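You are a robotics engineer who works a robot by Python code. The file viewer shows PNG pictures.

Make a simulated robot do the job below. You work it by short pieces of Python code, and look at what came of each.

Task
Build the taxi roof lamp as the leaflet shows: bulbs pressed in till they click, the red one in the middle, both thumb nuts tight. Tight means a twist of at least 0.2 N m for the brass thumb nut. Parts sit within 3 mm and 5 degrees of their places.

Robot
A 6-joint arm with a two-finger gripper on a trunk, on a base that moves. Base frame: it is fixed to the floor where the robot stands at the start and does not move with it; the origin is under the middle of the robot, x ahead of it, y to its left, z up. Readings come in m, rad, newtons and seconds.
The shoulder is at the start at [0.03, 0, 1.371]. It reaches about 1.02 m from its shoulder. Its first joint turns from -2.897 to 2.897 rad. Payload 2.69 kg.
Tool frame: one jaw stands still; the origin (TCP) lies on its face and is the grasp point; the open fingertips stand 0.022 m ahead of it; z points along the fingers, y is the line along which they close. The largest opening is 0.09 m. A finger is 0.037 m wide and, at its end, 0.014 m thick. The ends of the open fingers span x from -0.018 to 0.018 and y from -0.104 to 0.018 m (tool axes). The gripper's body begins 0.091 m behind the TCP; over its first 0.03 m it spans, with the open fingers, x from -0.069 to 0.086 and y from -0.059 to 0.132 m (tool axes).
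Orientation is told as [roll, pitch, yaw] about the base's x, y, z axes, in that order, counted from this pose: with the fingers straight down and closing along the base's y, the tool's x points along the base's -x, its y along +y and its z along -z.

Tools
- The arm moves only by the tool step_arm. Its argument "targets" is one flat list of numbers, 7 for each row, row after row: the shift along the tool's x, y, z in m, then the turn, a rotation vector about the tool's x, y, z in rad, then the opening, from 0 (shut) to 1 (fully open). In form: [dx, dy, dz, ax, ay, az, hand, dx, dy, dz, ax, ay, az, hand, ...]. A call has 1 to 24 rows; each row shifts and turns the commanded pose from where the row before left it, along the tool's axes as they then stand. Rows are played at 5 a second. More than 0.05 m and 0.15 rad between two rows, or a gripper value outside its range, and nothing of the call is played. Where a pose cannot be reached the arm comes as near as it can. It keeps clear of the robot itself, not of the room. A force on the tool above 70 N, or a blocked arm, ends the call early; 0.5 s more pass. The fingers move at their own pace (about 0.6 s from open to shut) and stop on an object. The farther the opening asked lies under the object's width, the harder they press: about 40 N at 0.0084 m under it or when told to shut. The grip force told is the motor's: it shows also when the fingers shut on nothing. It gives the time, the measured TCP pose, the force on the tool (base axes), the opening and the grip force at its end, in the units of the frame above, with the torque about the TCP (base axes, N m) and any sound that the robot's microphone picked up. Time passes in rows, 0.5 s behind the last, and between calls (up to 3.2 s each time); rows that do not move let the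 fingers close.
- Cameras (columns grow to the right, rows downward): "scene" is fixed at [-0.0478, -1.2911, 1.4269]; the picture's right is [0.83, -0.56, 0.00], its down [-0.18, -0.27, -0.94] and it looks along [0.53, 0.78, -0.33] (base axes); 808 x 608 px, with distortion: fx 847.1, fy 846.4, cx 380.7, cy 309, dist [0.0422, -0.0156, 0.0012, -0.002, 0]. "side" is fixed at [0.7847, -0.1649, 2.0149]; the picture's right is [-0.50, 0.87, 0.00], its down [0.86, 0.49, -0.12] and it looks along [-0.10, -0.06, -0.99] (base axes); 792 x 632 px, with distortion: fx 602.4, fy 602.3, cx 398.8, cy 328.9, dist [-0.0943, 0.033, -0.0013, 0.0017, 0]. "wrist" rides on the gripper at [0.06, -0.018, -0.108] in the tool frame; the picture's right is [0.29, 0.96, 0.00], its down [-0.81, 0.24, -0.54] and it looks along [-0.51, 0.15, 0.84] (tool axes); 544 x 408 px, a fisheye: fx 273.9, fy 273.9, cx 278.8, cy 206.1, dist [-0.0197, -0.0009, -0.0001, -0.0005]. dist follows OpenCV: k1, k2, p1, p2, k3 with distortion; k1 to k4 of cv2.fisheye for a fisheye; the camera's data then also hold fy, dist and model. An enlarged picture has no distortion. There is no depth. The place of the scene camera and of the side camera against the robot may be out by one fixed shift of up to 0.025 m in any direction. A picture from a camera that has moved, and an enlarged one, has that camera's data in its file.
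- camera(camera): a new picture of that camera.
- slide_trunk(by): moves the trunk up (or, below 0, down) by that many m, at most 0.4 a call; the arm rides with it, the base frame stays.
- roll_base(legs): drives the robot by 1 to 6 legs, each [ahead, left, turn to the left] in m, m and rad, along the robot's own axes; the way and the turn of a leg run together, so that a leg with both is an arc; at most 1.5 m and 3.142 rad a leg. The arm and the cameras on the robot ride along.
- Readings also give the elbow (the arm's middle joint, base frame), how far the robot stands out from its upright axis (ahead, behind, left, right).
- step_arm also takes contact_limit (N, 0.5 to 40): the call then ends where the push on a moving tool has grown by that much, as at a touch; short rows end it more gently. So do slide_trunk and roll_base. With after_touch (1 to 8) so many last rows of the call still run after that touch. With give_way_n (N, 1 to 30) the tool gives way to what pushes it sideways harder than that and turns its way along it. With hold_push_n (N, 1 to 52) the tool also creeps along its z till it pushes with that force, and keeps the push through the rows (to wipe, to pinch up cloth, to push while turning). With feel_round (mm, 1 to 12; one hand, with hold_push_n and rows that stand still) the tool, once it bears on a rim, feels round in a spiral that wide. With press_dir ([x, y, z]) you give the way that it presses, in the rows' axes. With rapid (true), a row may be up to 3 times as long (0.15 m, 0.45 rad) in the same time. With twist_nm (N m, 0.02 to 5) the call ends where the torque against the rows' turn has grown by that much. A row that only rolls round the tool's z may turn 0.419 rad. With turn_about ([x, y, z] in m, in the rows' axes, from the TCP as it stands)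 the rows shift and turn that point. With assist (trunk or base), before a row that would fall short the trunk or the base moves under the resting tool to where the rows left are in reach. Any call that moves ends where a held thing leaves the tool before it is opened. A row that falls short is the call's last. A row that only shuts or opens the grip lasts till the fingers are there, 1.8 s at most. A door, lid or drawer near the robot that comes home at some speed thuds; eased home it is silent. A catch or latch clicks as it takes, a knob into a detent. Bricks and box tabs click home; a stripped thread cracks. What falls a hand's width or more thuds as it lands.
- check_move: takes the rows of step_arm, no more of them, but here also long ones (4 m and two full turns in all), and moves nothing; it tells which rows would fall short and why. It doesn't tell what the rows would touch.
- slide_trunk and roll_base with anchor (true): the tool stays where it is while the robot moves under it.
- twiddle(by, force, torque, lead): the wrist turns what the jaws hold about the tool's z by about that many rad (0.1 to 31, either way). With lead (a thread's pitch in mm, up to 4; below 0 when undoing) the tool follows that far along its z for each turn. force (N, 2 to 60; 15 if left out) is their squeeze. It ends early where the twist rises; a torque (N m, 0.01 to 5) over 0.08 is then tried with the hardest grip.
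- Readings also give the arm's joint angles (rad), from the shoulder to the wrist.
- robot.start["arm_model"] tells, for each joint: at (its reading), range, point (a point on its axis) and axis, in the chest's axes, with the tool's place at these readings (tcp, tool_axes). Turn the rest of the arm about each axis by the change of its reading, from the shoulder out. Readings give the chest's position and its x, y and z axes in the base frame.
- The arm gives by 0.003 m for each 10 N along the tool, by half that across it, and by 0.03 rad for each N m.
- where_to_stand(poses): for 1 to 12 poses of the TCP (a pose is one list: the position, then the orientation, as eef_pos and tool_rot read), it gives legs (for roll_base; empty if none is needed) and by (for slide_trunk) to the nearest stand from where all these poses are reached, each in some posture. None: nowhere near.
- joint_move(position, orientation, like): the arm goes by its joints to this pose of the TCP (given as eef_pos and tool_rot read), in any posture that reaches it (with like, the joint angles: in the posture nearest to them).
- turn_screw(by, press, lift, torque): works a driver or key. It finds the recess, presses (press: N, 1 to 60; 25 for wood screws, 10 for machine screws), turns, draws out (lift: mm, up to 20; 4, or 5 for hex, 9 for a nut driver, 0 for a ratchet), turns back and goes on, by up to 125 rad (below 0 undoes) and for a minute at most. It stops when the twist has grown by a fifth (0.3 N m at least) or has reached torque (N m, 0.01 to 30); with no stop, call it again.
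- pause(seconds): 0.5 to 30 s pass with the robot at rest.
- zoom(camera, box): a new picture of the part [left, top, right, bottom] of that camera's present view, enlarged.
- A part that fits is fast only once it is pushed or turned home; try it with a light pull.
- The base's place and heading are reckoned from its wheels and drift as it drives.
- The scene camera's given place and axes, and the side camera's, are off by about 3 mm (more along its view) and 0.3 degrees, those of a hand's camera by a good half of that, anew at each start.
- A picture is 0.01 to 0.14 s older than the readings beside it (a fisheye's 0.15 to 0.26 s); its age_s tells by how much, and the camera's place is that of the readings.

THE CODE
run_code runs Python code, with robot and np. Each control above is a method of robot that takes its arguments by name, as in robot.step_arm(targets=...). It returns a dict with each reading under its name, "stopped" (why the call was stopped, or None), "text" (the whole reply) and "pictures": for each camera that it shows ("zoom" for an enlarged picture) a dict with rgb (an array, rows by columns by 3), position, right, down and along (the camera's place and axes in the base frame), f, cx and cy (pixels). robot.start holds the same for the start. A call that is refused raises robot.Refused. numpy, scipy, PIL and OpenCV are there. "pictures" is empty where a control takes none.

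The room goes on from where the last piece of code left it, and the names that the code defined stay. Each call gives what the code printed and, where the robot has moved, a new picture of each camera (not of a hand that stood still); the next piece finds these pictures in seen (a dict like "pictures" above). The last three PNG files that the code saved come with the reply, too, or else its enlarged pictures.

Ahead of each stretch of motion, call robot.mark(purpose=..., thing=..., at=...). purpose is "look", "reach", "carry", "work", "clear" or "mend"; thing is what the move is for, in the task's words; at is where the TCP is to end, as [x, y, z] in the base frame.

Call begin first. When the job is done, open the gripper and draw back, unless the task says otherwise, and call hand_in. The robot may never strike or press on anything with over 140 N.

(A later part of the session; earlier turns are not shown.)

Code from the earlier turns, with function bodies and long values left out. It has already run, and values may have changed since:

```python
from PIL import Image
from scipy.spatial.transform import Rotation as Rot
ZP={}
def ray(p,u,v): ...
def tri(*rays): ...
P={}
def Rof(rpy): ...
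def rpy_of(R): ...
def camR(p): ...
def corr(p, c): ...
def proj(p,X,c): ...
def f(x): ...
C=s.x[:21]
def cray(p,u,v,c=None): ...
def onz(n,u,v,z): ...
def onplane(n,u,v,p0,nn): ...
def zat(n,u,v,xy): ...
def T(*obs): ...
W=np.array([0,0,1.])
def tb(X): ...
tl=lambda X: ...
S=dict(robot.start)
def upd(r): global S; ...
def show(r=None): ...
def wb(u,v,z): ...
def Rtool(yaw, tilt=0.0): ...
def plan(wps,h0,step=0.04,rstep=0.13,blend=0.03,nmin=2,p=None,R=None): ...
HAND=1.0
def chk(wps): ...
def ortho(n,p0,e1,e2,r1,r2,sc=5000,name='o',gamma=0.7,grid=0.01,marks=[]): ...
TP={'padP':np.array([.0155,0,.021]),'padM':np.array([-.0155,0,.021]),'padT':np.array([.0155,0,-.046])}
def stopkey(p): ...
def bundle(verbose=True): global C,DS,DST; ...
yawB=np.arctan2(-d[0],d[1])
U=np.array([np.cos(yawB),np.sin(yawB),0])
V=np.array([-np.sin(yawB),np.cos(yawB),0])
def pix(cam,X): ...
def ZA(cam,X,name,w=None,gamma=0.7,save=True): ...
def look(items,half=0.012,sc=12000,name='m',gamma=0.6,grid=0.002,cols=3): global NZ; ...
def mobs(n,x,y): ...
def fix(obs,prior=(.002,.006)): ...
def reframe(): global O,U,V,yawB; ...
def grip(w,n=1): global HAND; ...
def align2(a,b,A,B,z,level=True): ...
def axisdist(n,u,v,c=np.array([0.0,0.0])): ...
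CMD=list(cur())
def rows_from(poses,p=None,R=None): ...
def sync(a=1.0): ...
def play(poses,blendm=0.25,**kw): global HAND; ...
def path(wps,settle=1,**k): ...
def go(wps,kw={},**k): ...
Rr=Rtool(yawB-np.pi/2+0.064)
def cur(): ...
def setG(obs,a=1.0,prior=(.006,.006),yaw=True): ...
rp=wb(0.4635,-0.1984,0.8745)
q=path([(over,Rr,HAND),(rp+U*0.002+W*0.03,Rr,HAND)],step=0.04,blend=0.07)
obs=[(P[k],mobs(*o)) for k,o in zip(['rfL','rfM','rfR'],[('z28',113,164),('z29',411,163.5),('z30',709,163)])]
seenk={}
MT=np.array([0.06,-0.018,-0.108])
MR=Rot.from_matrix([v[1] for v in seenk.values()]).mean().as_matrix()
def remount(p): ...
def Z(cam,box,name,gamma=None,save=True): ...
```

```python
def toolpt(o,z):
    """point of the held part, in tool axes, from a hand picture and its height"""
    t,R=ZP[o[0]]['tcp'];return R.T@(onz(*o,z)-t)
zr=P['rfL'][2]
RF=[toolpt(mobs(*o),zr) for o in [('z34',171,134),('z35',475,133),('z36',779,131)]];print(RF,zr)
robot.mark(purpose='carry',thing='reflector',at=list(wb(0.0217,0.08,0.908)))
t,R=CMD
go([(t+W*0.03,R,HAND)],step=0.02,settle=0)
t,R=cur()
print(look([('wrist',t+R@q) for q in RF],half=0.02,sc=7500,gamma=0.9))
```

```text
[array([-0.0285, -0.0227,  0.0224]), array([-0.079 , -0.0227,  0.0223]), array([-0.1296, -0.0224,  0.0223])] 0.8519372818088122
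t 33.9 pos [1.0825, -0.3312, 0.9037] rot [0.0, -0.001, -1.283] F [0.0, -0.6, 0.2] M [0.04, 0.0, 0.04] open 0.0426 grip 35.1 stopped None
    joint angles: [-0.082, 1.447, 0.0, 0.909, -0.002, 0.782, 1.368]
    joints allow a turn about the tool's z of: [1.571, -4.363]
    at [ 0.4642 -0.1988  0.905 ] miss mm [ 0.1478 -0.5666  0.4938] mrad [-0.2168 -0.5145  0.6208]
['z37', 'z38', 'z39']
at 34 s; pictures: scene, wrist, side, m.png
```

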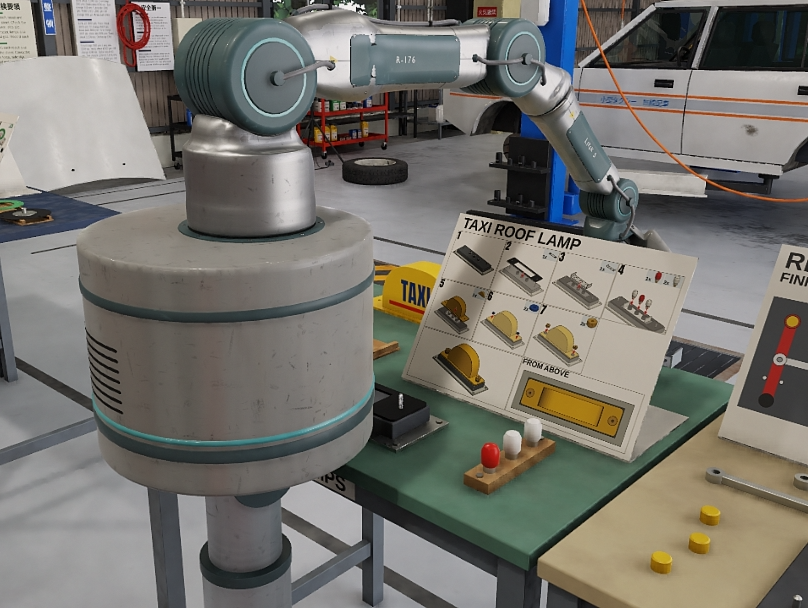

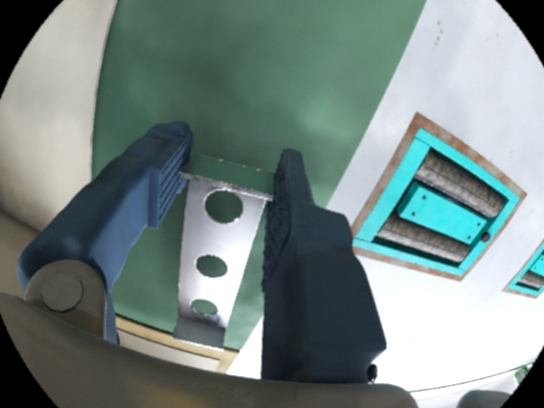

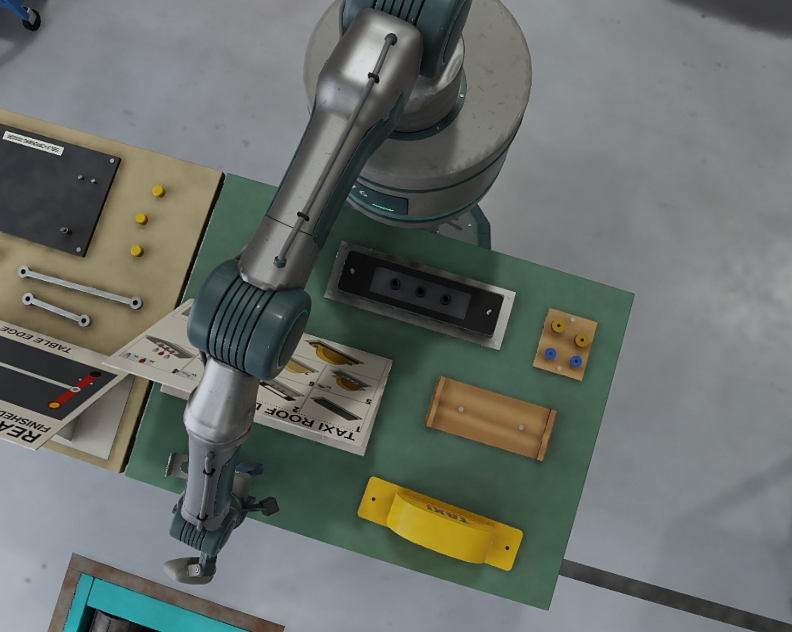

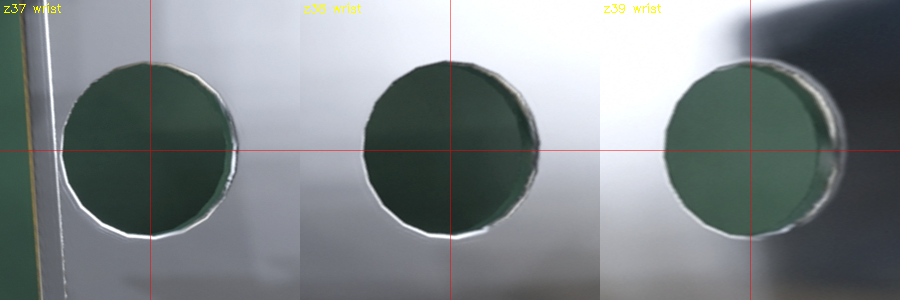

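```python
t,R=CMD
Rp=Rtool(yawB-np.pi/2)
a=t.copy();a[2]=1.21
go([(a,R,HAND),(wb(0.2,-0.18,1.21),Rp,HAND),(wb(0.125,-0.155,1.12),Rp,HAND)],step=0.04,blend=0.07,settle=0)
if not S['stopped']:
    dest=wb(-0.372,0.145,0);rx,ry,rh=S['robot x, y, heading']
    d=dest[:2]-[rx,ry];leg=[float(d[0]*np.cos(rh)+d[1]*np.sin(rh)),float(-d[0]*np.sin(rh)+d[1]*np.cos(rh)),0.0];print(leg)
    r=upd(robot.roll_base(legs=[leg]));print(r['text']);sync();print(tb(cur()[0]))
    ks=['studL','studR','plFL','plFR','red','gb2']
    print(look([('wrist',P[k]) for k in ks],half=0.025,sc=6000,gamma=0.8))
```

```text
t 38.3 pos [0.7407, -0.3622, 1.1191] rot [0.001, -0.001, -1.346] F [0.0, -0.5, 0.0] M [0.06, 0.01, 0.02] open 0.0426 grip 35.1 stopped None
    joint angles: [-0.073, 0.49, 0.0, 2.395, -0.007, 0.251, 1.429]
    joints allow a turn about the tool's z of: [1.571, -4.363]
    at [ 0.124  -0.1535  1.1204] miss mm [-0.9973  1.453   0.3583] mrad [-0.999  -1.001   2.0625]
[-0.15994841247325958, 0.2026254141915582, 0.0]
clock: 40.5
eef_pos: [0.5816, -0.16, 1.1189]
tool_rot: [0.001, -0.001, -1.346]
ft_force: [-0.6, -0.5, -0.4]
torque: [0.07, -0.01, -0.04]
opening: 0.0426
grip_force: 35.0
joint angles: [-0.075, 0.489, 0.0, 2.396, -0.009, 0.253, 1.433]
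elbow: [0.4454, -0.1711, 1.7122]
trunk travel left (down, up): [-0.44, 0.1]
robot x, y, heading: [0.1898, -0.1888, 0.0]
stands out: [0.543, 0.27, 0.27, 0.27]
chest position: [0.1917, -0.1867, 1.3711]
chest axes: [[1.0, 0.0023, -0.0023], [-0.0023, 1.0, -0.0004], [0.0023, 0.0004, 1.0]]
[0.0135 0.0788 1.1202]
['z40', 'z41', 'z42', 'z43', 'z44', 'z45']
at 41 s; pictures: scene, wrist, side, m.png
```

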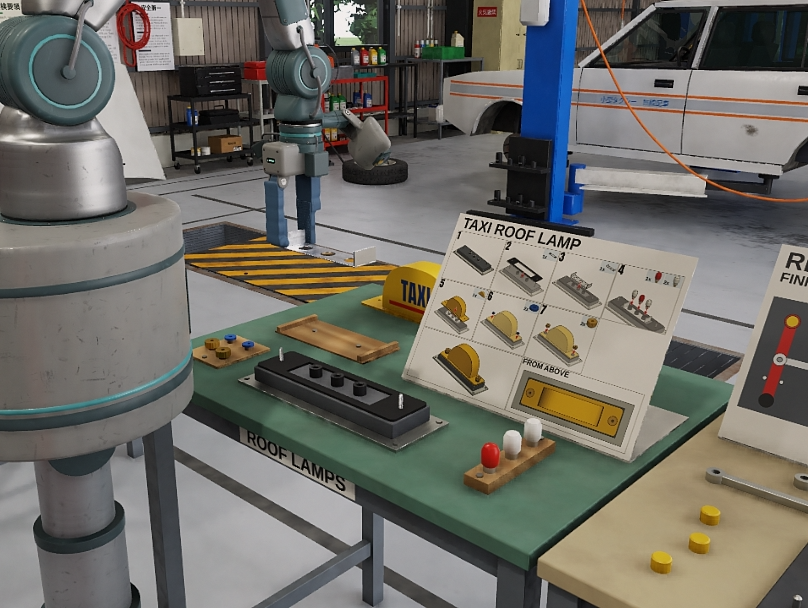

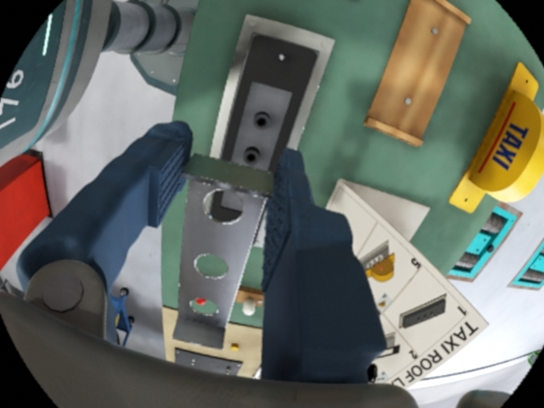

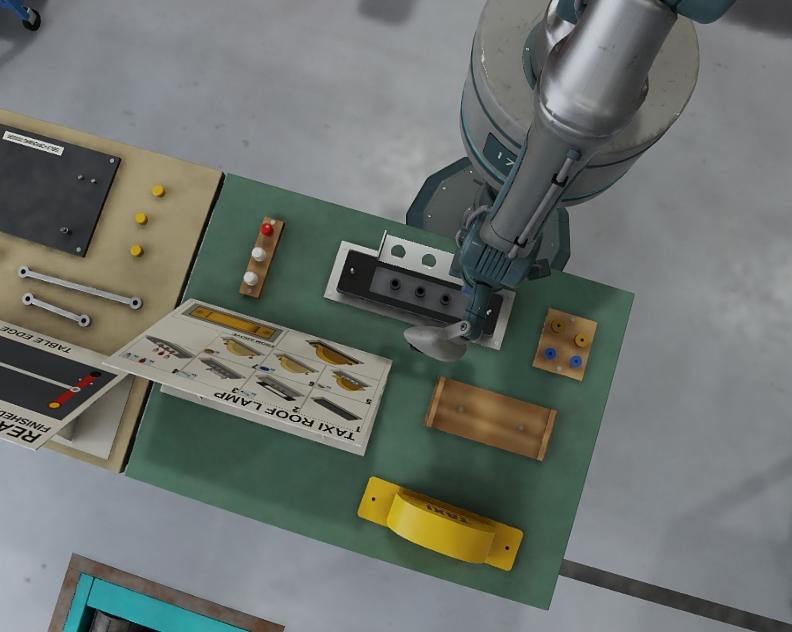

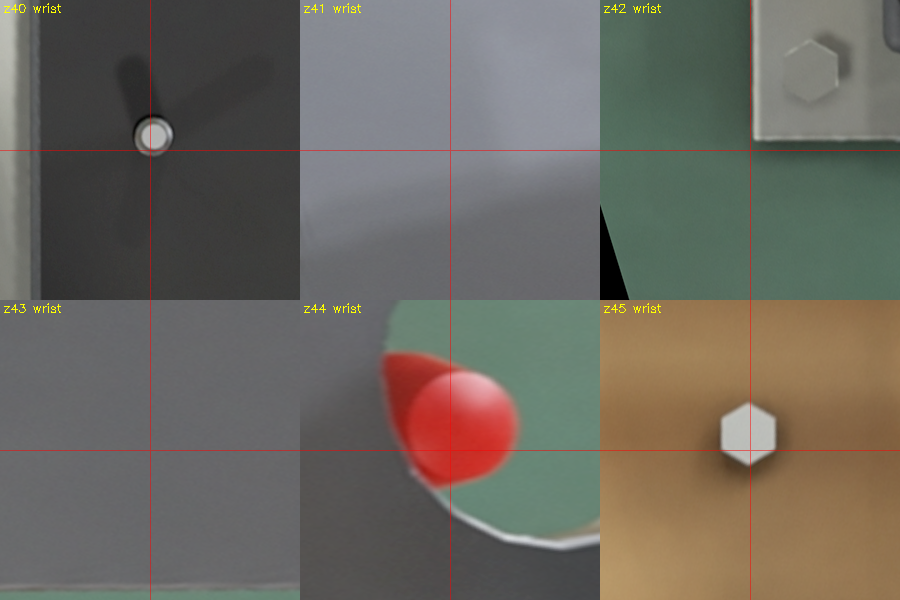

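```python
obs=[(P[k],mobs(*o)) for k,o in [('studL',('z40',154,136)),('plFL',('z42',754,139.5)),('red',('z44',463,427)),('gb2',('z45',748.5,434))]]
setG(obs,1.0)
print(tb(P['sockM']),tb(P['studL']))
RF=[MT+(q-MT)*0.991 for q in RF];print(RF)
tg=P['sockM']+W*0.0065-Rp@RF[1]
robot.mark(purpose='carry',thing='reflector',at=list(tg-W*0.019))
go([(tg+W*0.04,Rp,HAND),(tg,Rp,HAND)],step=0.035,settle=2)
H=[P[k]+W*0.0065 for k in ['sockL','sockM','sockR']]
print(look([(c,h) for c in ['wrist','scene','side'] for h in H],half=0.0167,sc=9000,gamma=0.7))
ZA('scene',P['sockM'],'a',None,0.6);
```

```text
fix dt(uvz) mm [-2.7233  0.7144 -1.2447] dr mrad [-0.694  -1.2807 -3.7481] cost 0.5
[0.     0.     0.8975] [-0.0001  0.1354  0.9073]
[array([-0.0277, -0.0227,  0.0212]), array([-0.0778, -0.0227,  0.0212]), array([-0.1279, -0.0224,  0.0211])]
t 42.6 pos [0.5935, -0.1613, 0.9248] rot [0.0, -0.001, -1.348] F [0.7, -0.7, -0.8] M [0.04, 0.01, 0.04] open 0.0426 grip 34.7 stopped None
    mean force: [0.09, 0.33, -0.9]
    joint angles: [-0.072, 1.042, 0.0, 2.204, 0.017, -0.108, 1.405]
    joints allow a turn about the tool's z of: [1.571, -4.363]
    at [0.0221 0.0756 0.9248] miss mm [-0.5985 -2.1803 -0.3328] mrad [-1.      0.0018 -3.6861]
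['z46', 'z47', 'z48', 'z49', 'z50', 'z51', 'z52', 'z53', 'z54']
at 43 s; pictures: scene, wrist, side, m.png, a.png
```

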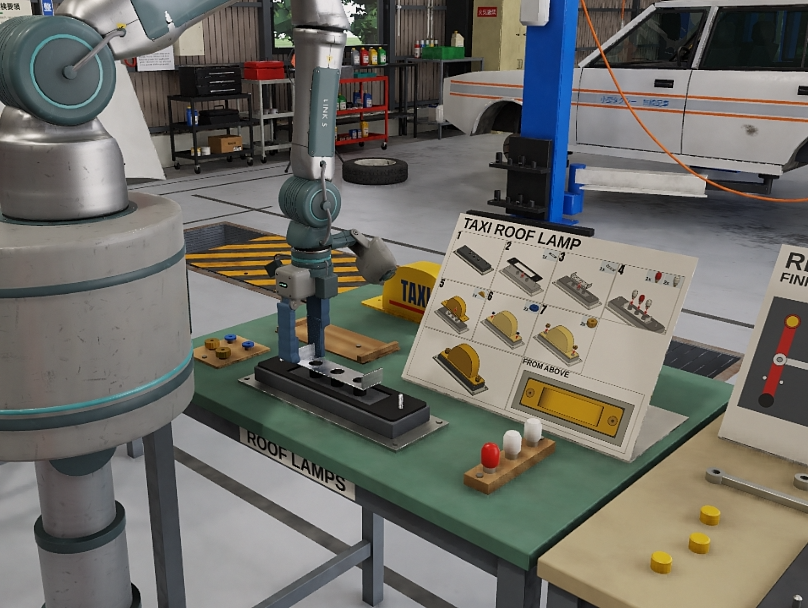

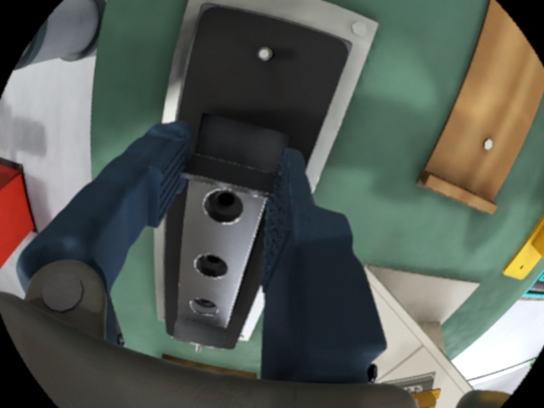

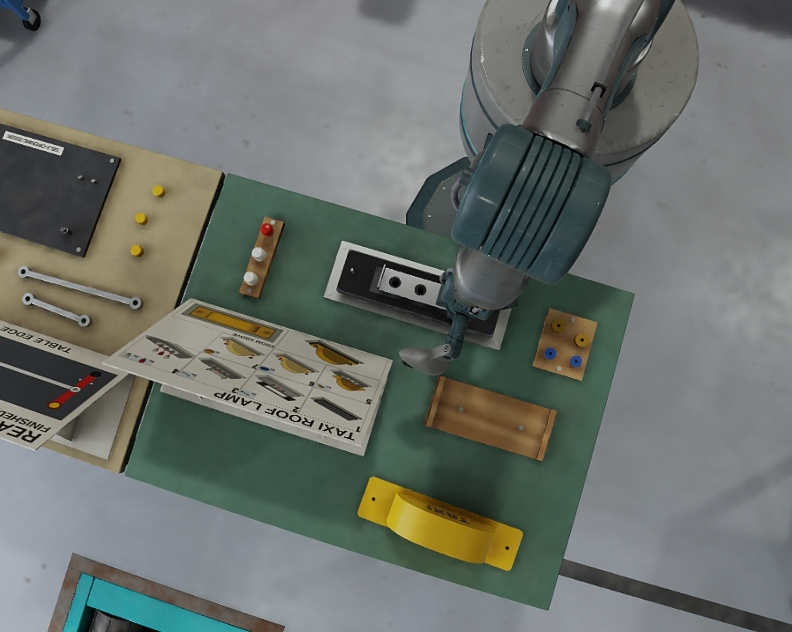

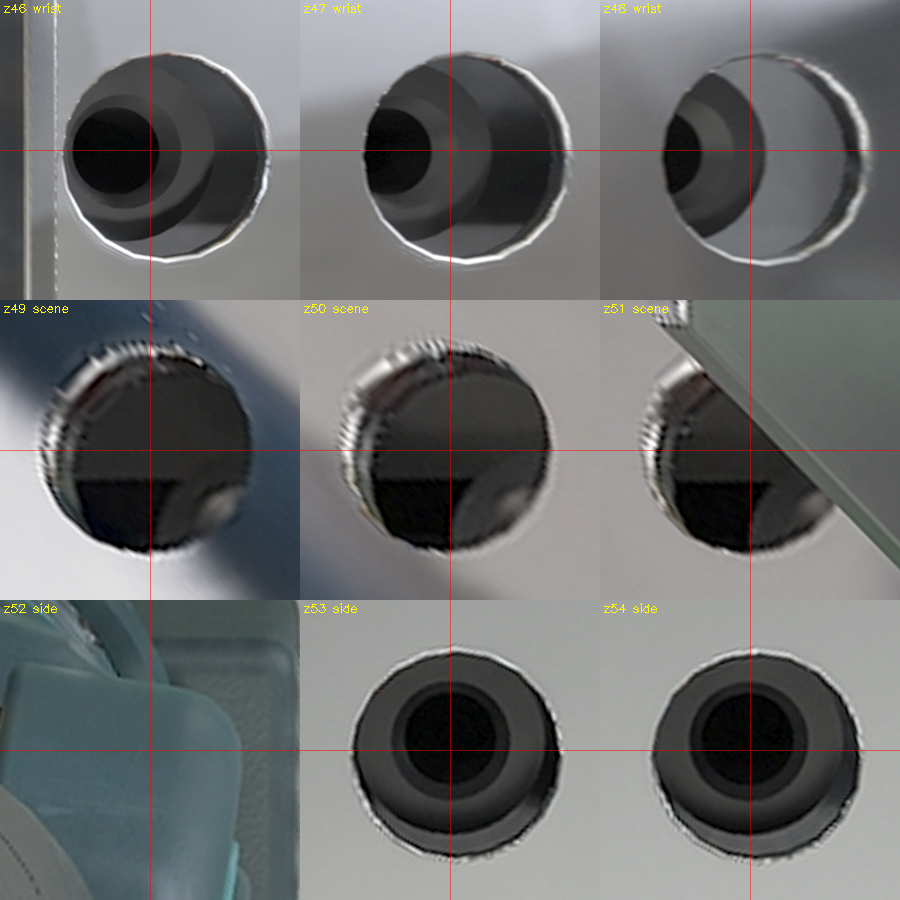

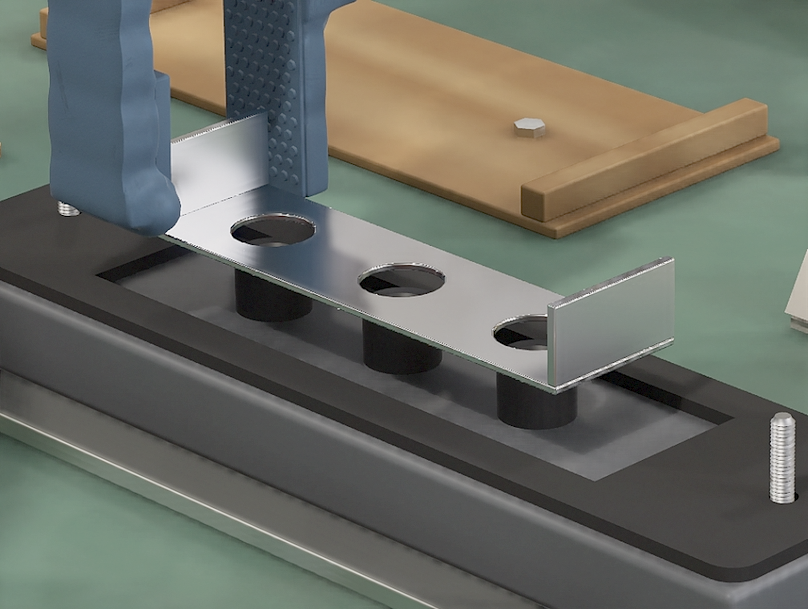

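```python
t,R=CMD;t2=t+U*0.0004+V*0.0005
play([(t2-W*d,R,HAND) for d in (0.001,0.0025,0.004,0.0055,0.0075,0.010,0.013,0.016,0.018)],contact_limit=3)
ZA('scene',P['sockM'],'a',None,0.6);
print(look([('side',P[k]*[1,1,0]+W*0.886) for k in ['sockL','sockM','sockR']],half=0.0167,sc=9000,gamma=0.7))
```

```text
t 44.3 pos [0.5922, -0.1584, 0.919] rot [0.0, -0.001, -1.346] F [0.0, -0.3, -0.1] M [0.05, 0.0, 0.0] open 0.0426 grip 35.2 stopped stopped in row 6: the force on the tool changed by as much as was asked; the commanded pose now lies on the row's line, as far along as the tool got
    joint angles: [-0.077, 1.056, 0.0, 2.197, 0.017, -0.115, 1.408]
    joints allow a turn about the tool's z of: [1.571, -4.363]
    stopped in row 6: the force on the tool changed by as much as was asked; the commanded pose now lies on the row's line, as far along as the tool got
    at [0.0215 0.0787 0.919 ] miss mm [-1.4645  0.9826 11.9504] mrad [-0.75    0.0006 -0.7646]
['z55', 'z56', 'z57']
at 44 s; pictures: scene, wrist, side, a.png, m.png
```

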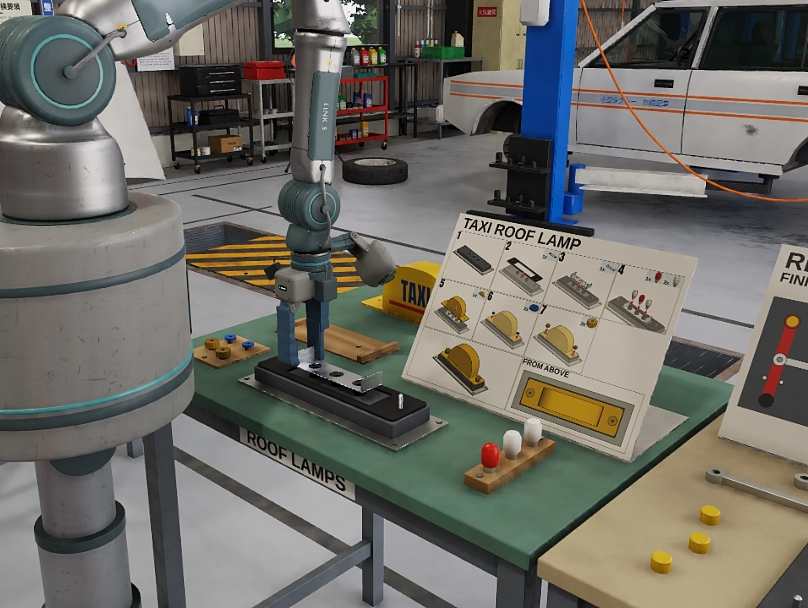

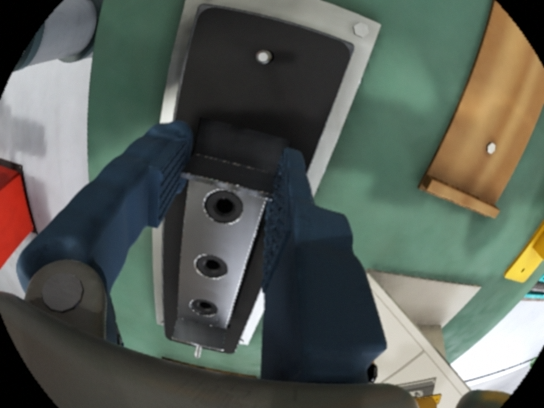

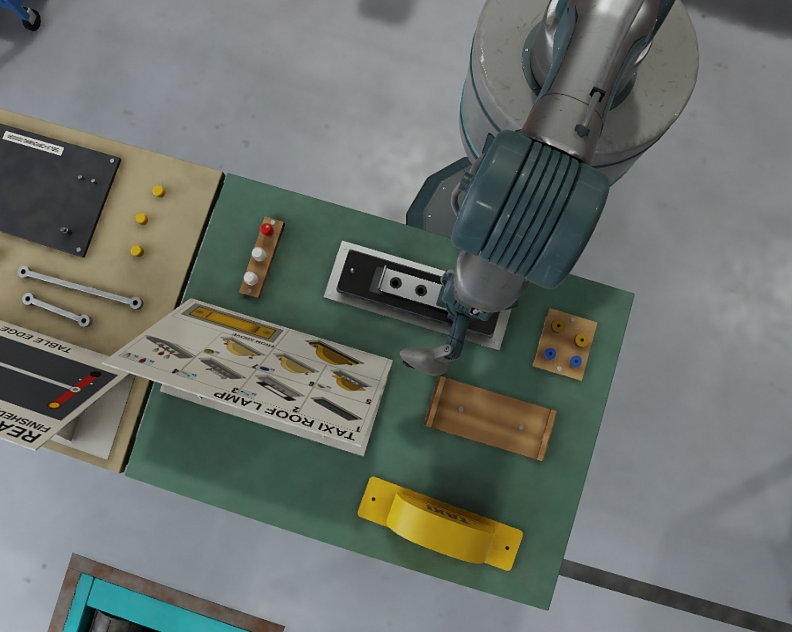

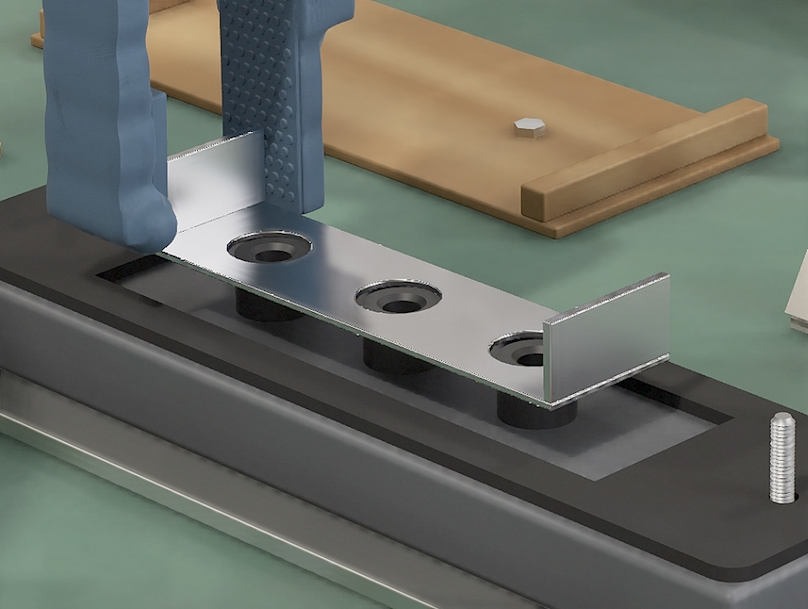

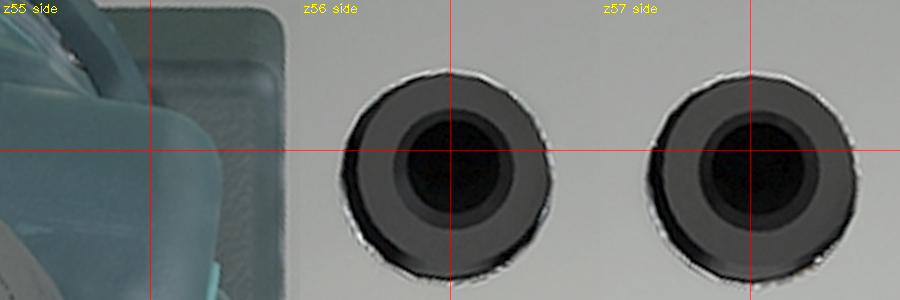

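```python
print(look([(c,P[k]+W*0.0007) for c in ['wrist','side'] for k in ['sockL','sockM','sockR']],half=0.015,sc=12000,gamma=0.5))
```

```text
['z58', 'z59', 'z60', 'z61', 'z62', 'z63']
at 44 s; pictures: m.png
```

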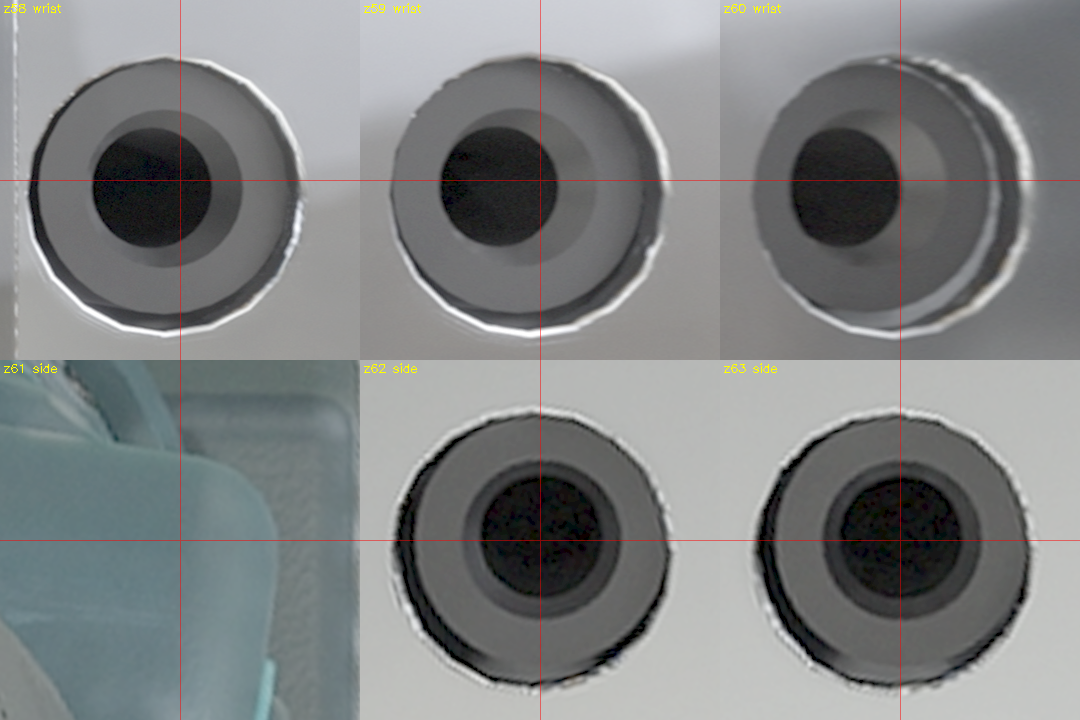

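```python
t,R=CMD;t2=t+U*0.0007-V*0.0006
play([(t2-W*d,R,HAND) for d in (-0.0002,0.0,0.001,0.0025,0.0045,0.007,0.010,0.0122)],contact_limit=4)
ZA('scene',P['sockM'],'a',None,0.6);
print(look([(c,P[k]+W*0.0007) for c in ['wrist','side'] for k in ['sockL','sockM','sockR']],half=0.015,sc=10000,gamma=0.5))
```

```text
t 46.3 pos [0.5936, -0.1579, 0.909] rot [0.0, -0.001, -1.348] F [0.7, -0.1, -1.2] M [0.06, 0.01, -0.01] open 0.0426 grip 34.9 stopped None
    joint angles: [-0.075, 1.089, 0.0, 2.175, 0.016, -0.126, 1.412]
    joints allow a turn about the tool's z of: [1.571, -4.363]
    at [0.0229 0.0789 0.909 ] miss mm [0.7765 0.7729 2.2   ] mrad [ 0. -0. -2.]
['z64', 'z65', 'z66', 'z67', 'z68', 'z69']
at 46 s; pictures: scene, wrist, side, a.png, m.png
```

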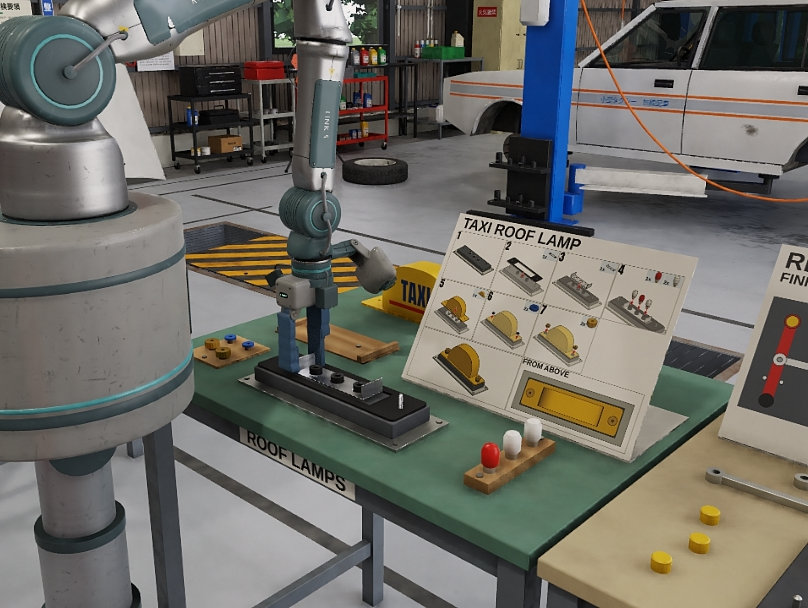

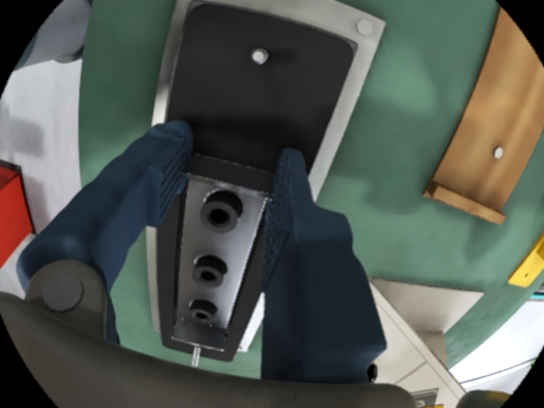

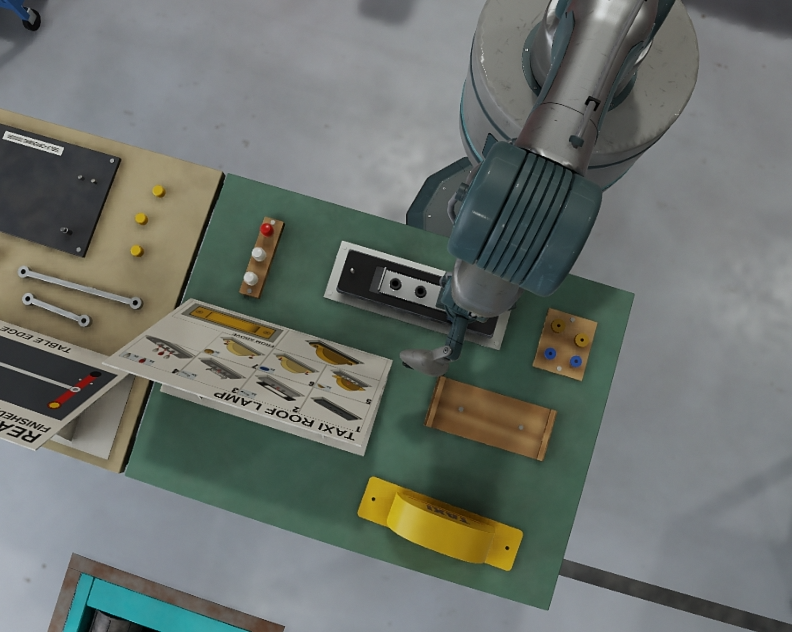

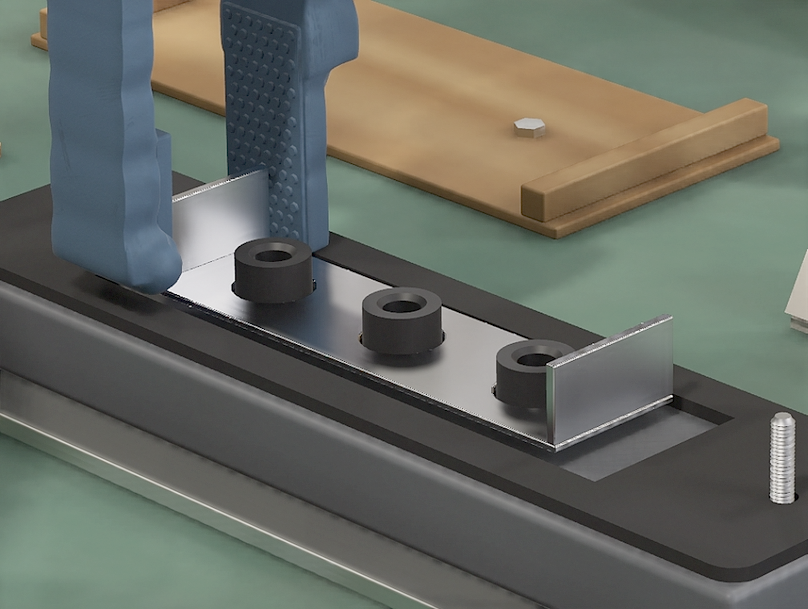

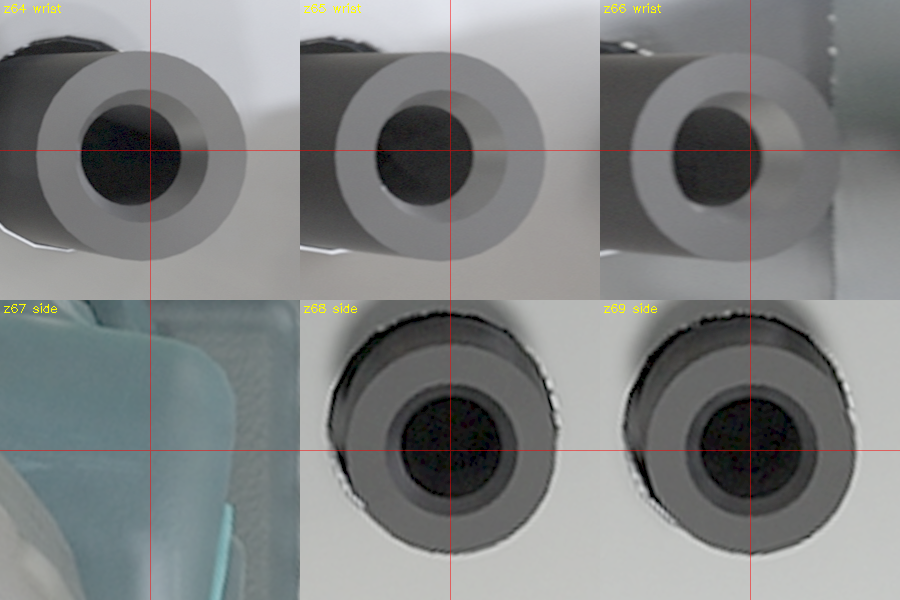

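```python
o,d=cray(ZP['s5'],404,198);n=d*[1,1,0];n/=np.linalg.norm(n)
ortho('s5',P['wh1'],np.cross(n,W),-W,(-0.02,0.02),(-0.006,0.045),sc=12000,name='o',gamma=0.8,grid=0.005)
t,R=CMD
robot.mark(purpose='clear',thing='reflector',at=list(t+W*0.06))
t1=t-W*0.0008;h=0.052/0.09
play([(t1,R,HAND),(t1,R,h),(t1+U*0.002,R,h)])
ZA('scene',P['sockM'],'a',None,0.6);
```

```text
t 47.6 pos [0.5972, -0.1593, 0.9081] rot [-0.001, -0.001, -1.349] F [-1.1, 0.5, 3.4] M [0.1, 0.02, 0.02] open 0.0516 grip 0.1 stopped None
    joint angles: [-0.075, 1.089, 0.0, 2.168, 0.016, -0.117, 1.41]
    joints allow a turn about the tool's z of: [1.571, -4.363]
    at [0.0261 0.0767 0.9081] miss mm [ 1.7761 -1.593   1.55  ] mrad [ 0.0034  1.     -2.501 ]
at 48 s; pictures: scene, wrist, side, o.png, a.png
```

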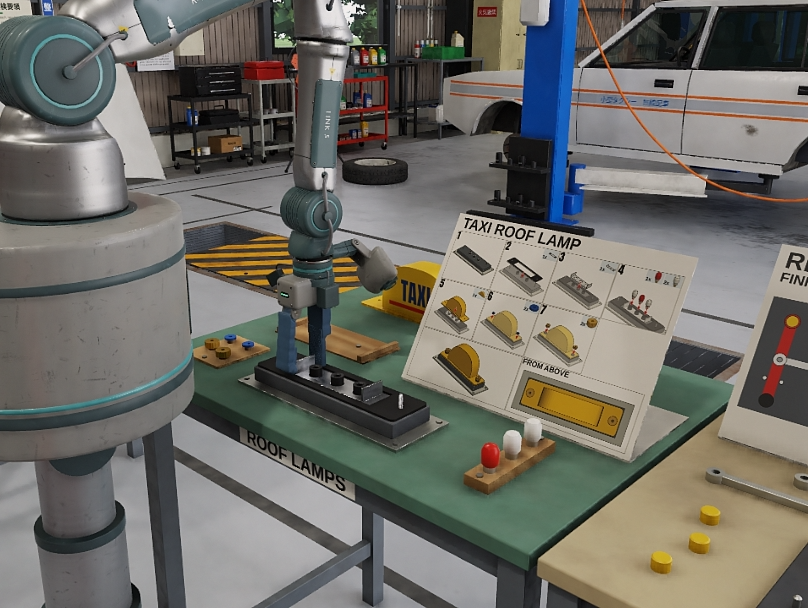

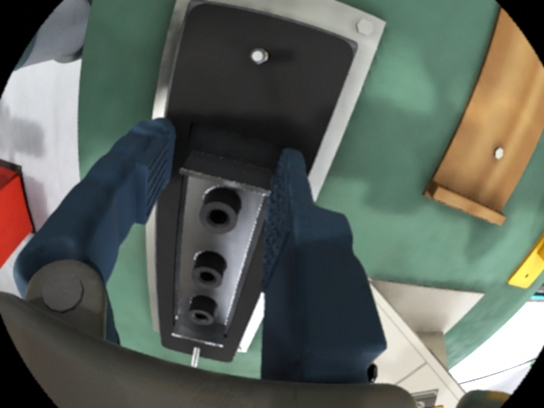

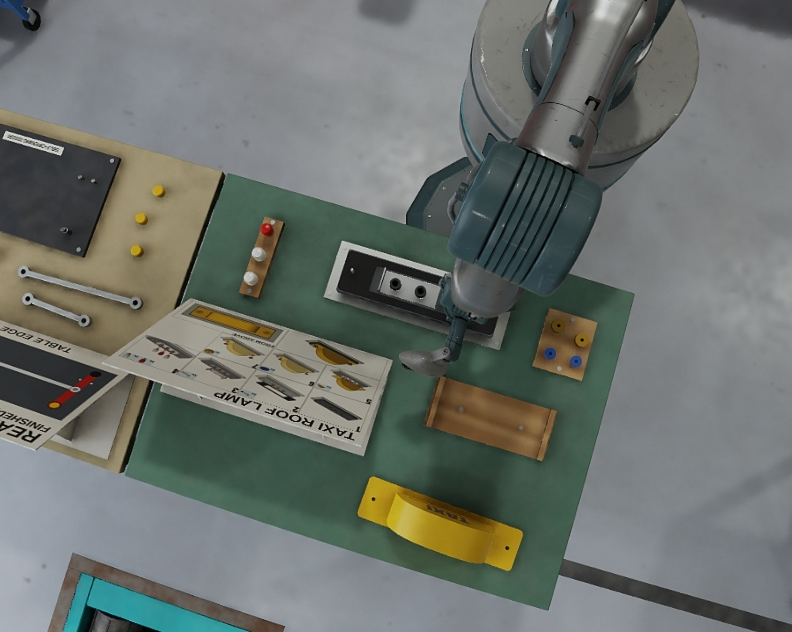

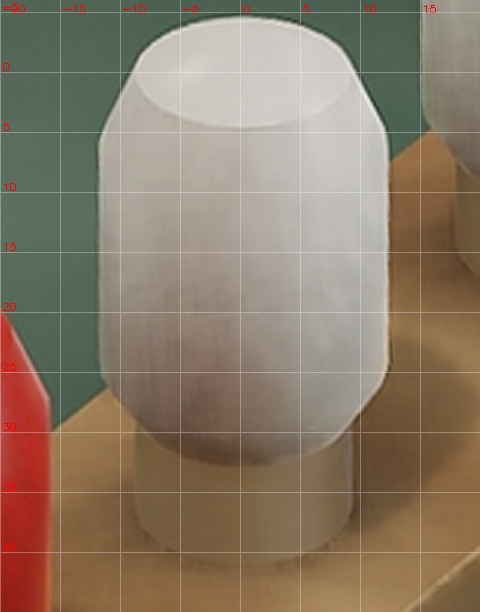

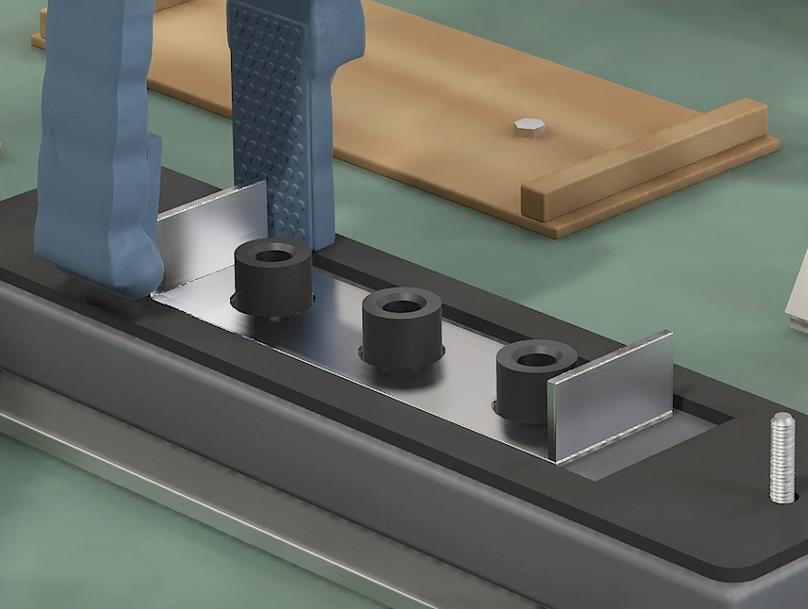

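```python
Rb=Rtool(yawB-np.pi/2-np.radians(65))
def bulbgrasp(k,gap=0.0): return P[k]-Rb@np.array([0,-0.012-gap,-0.0062])
def to_bulb(k,thing):
    t,R=CMD;g=bulbgrasp(k,0.003);h=0.038/0.09
    robot.mark(purpose='reach',thing=thing,at=list(bulbgrasp(k)))
    a=t.copy();a[2]=max(0.975,t[2]+0.06);b=g.copy();b[2]=0.975
    go([(a,R,HAND),(b,Rb,h),(g+W*0.036,Rb,h)],step=0.04,rstep=0.145,blend=0.03,settle=1)
    print(look([('wrist',P[k]),('wrist',P['bb1']),('wrist',P['wh2'])],half=0.015,sc=10000,gamma=1.3))
    t,R=cur();p=ZA('scene',P[k],'a',None,0.8);print(proj(p,t+R@TP['padP'],C),proj(p,t+R@TP['padM'],C))
to_bulb('wh1','white bulb')
print(look([('scene',P[k]*[1,1,0]+W*0.8837) for k in ['sockL','sockM','sockR']],half=0.015,sc=10000,gamma=0.6,name='n'))
```

```text
t 51.8 pos [0.6895, -0.5596, 0.9331] rot [0.004, 0.002, -2.478] F [0.2, 0.0, -1.1] M [0.03, 0.0, 0.03] open 0.0377 grip 0.1 stopped None
    joint angles: [0.674, 1.18, 0.0, 1.492, 0.003, 0.463, 1.803]
    joints allow a turn about the tool's z of: [1.222, -4.712]
    at [ 0.0262 -0.3341  0.9331] miss mm [ 0.3093 -0.127   1.4675] mrad [-2.7786 -3.5042  0.7739]
['z70', 'z71', 'z72']
[484.1098 245.3991] [462.8473 304.8976]
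['z73', 'z74', 'z75']
at 52 s; pictures: scene, wrist, side, m.png, a.png, n.png
```

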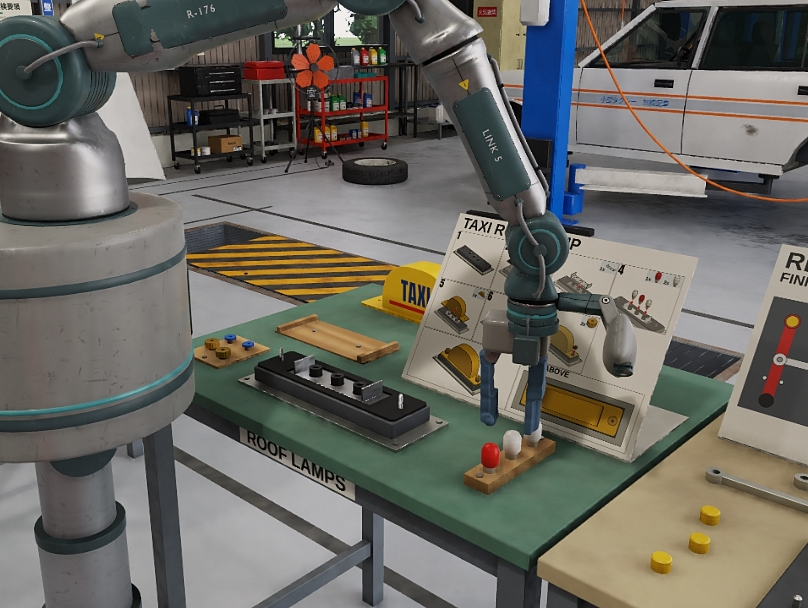

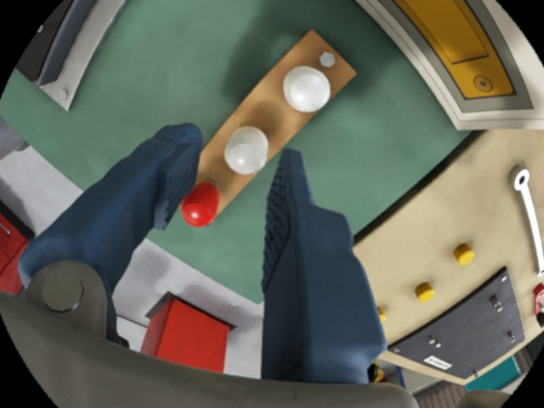

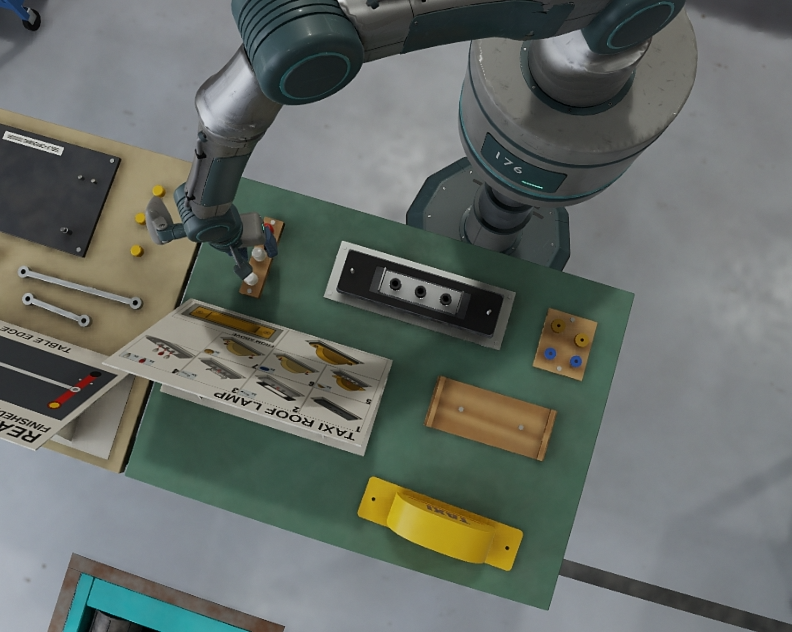

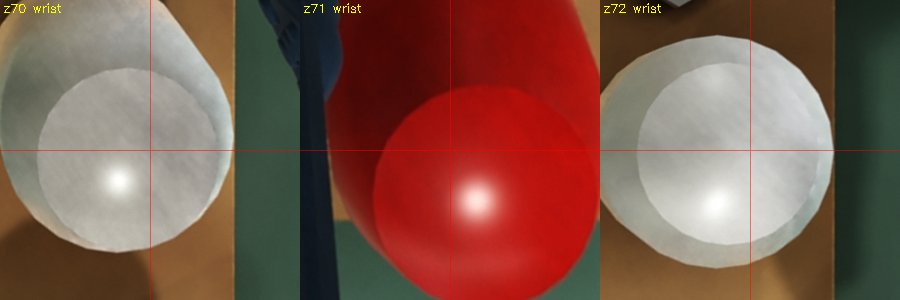

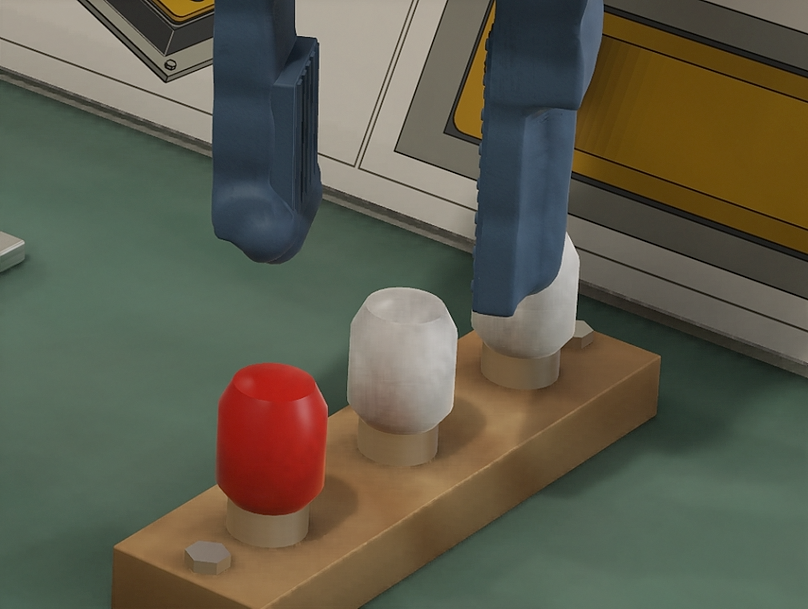

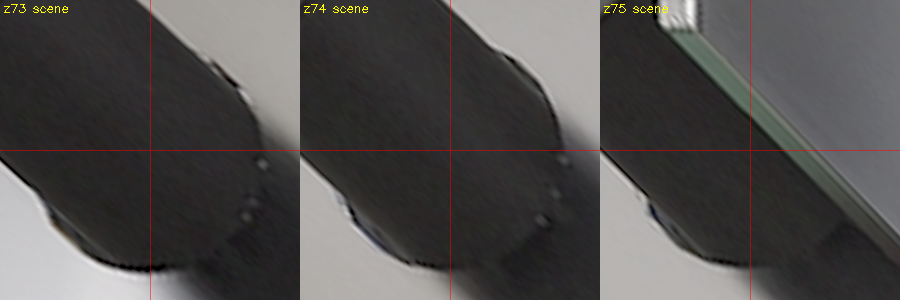

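```python
obs=[(P['wh1'],mobs('z70',128.5,159.5)),(P['wh2'],mobs('z72',728,153.5)),(P['red'],mobs('z71',486,198))]
setG(obs,1.0,prior=(.004,.002),yaw=False)
def take_bulb(k):
    g=bulbgrasp(k,0.0006)
    go([(bulbgrasp(k,0.0025)+W*0.01,Rb,HAND),(g,Rb,0.032/0.09)],step=0.015,blend=0.006,settle=1)
    print(look([('wrist',P[k])],half=0.015,sc=10000,gamma=1.3,cols=1))
    t,R=cur();p=ZA('scene',P[k],'a',None,0.8);print(proj(p,t+R@TP['padM'],C))
take_bulb('wh1')
```

```text
fix dt(uvz) mm [ 0.3115 -2.5398 -1.6786] dr mrad [-0.027   0.1041  1.0786] cost 1.2
t 53.2 pos [0.6877, -0.5563, 0.8977] rot [-0.003, 0.0, -2.477] F [0.6, -0.9, 1.1] M [-0.01, 0.02, -0.02] open 0.032 grip 0.1 stopped None
    joint angles: [0.668, 1.25, 0.0, 1.456, 0.003, 0.435, 1.808]
    joints allow a turn about the tool's z of: [1.222, -4.712]
    at [ 0.0255 -0.333   0.896 ] miss mm [ 0.622  -1.2221  0.3889] mrad [2.7178 1.2703 1.7779]
['z76']
[447.164  452.1088]
at 53 s; pictures: scene, wrist, side, m.png, a.png
```

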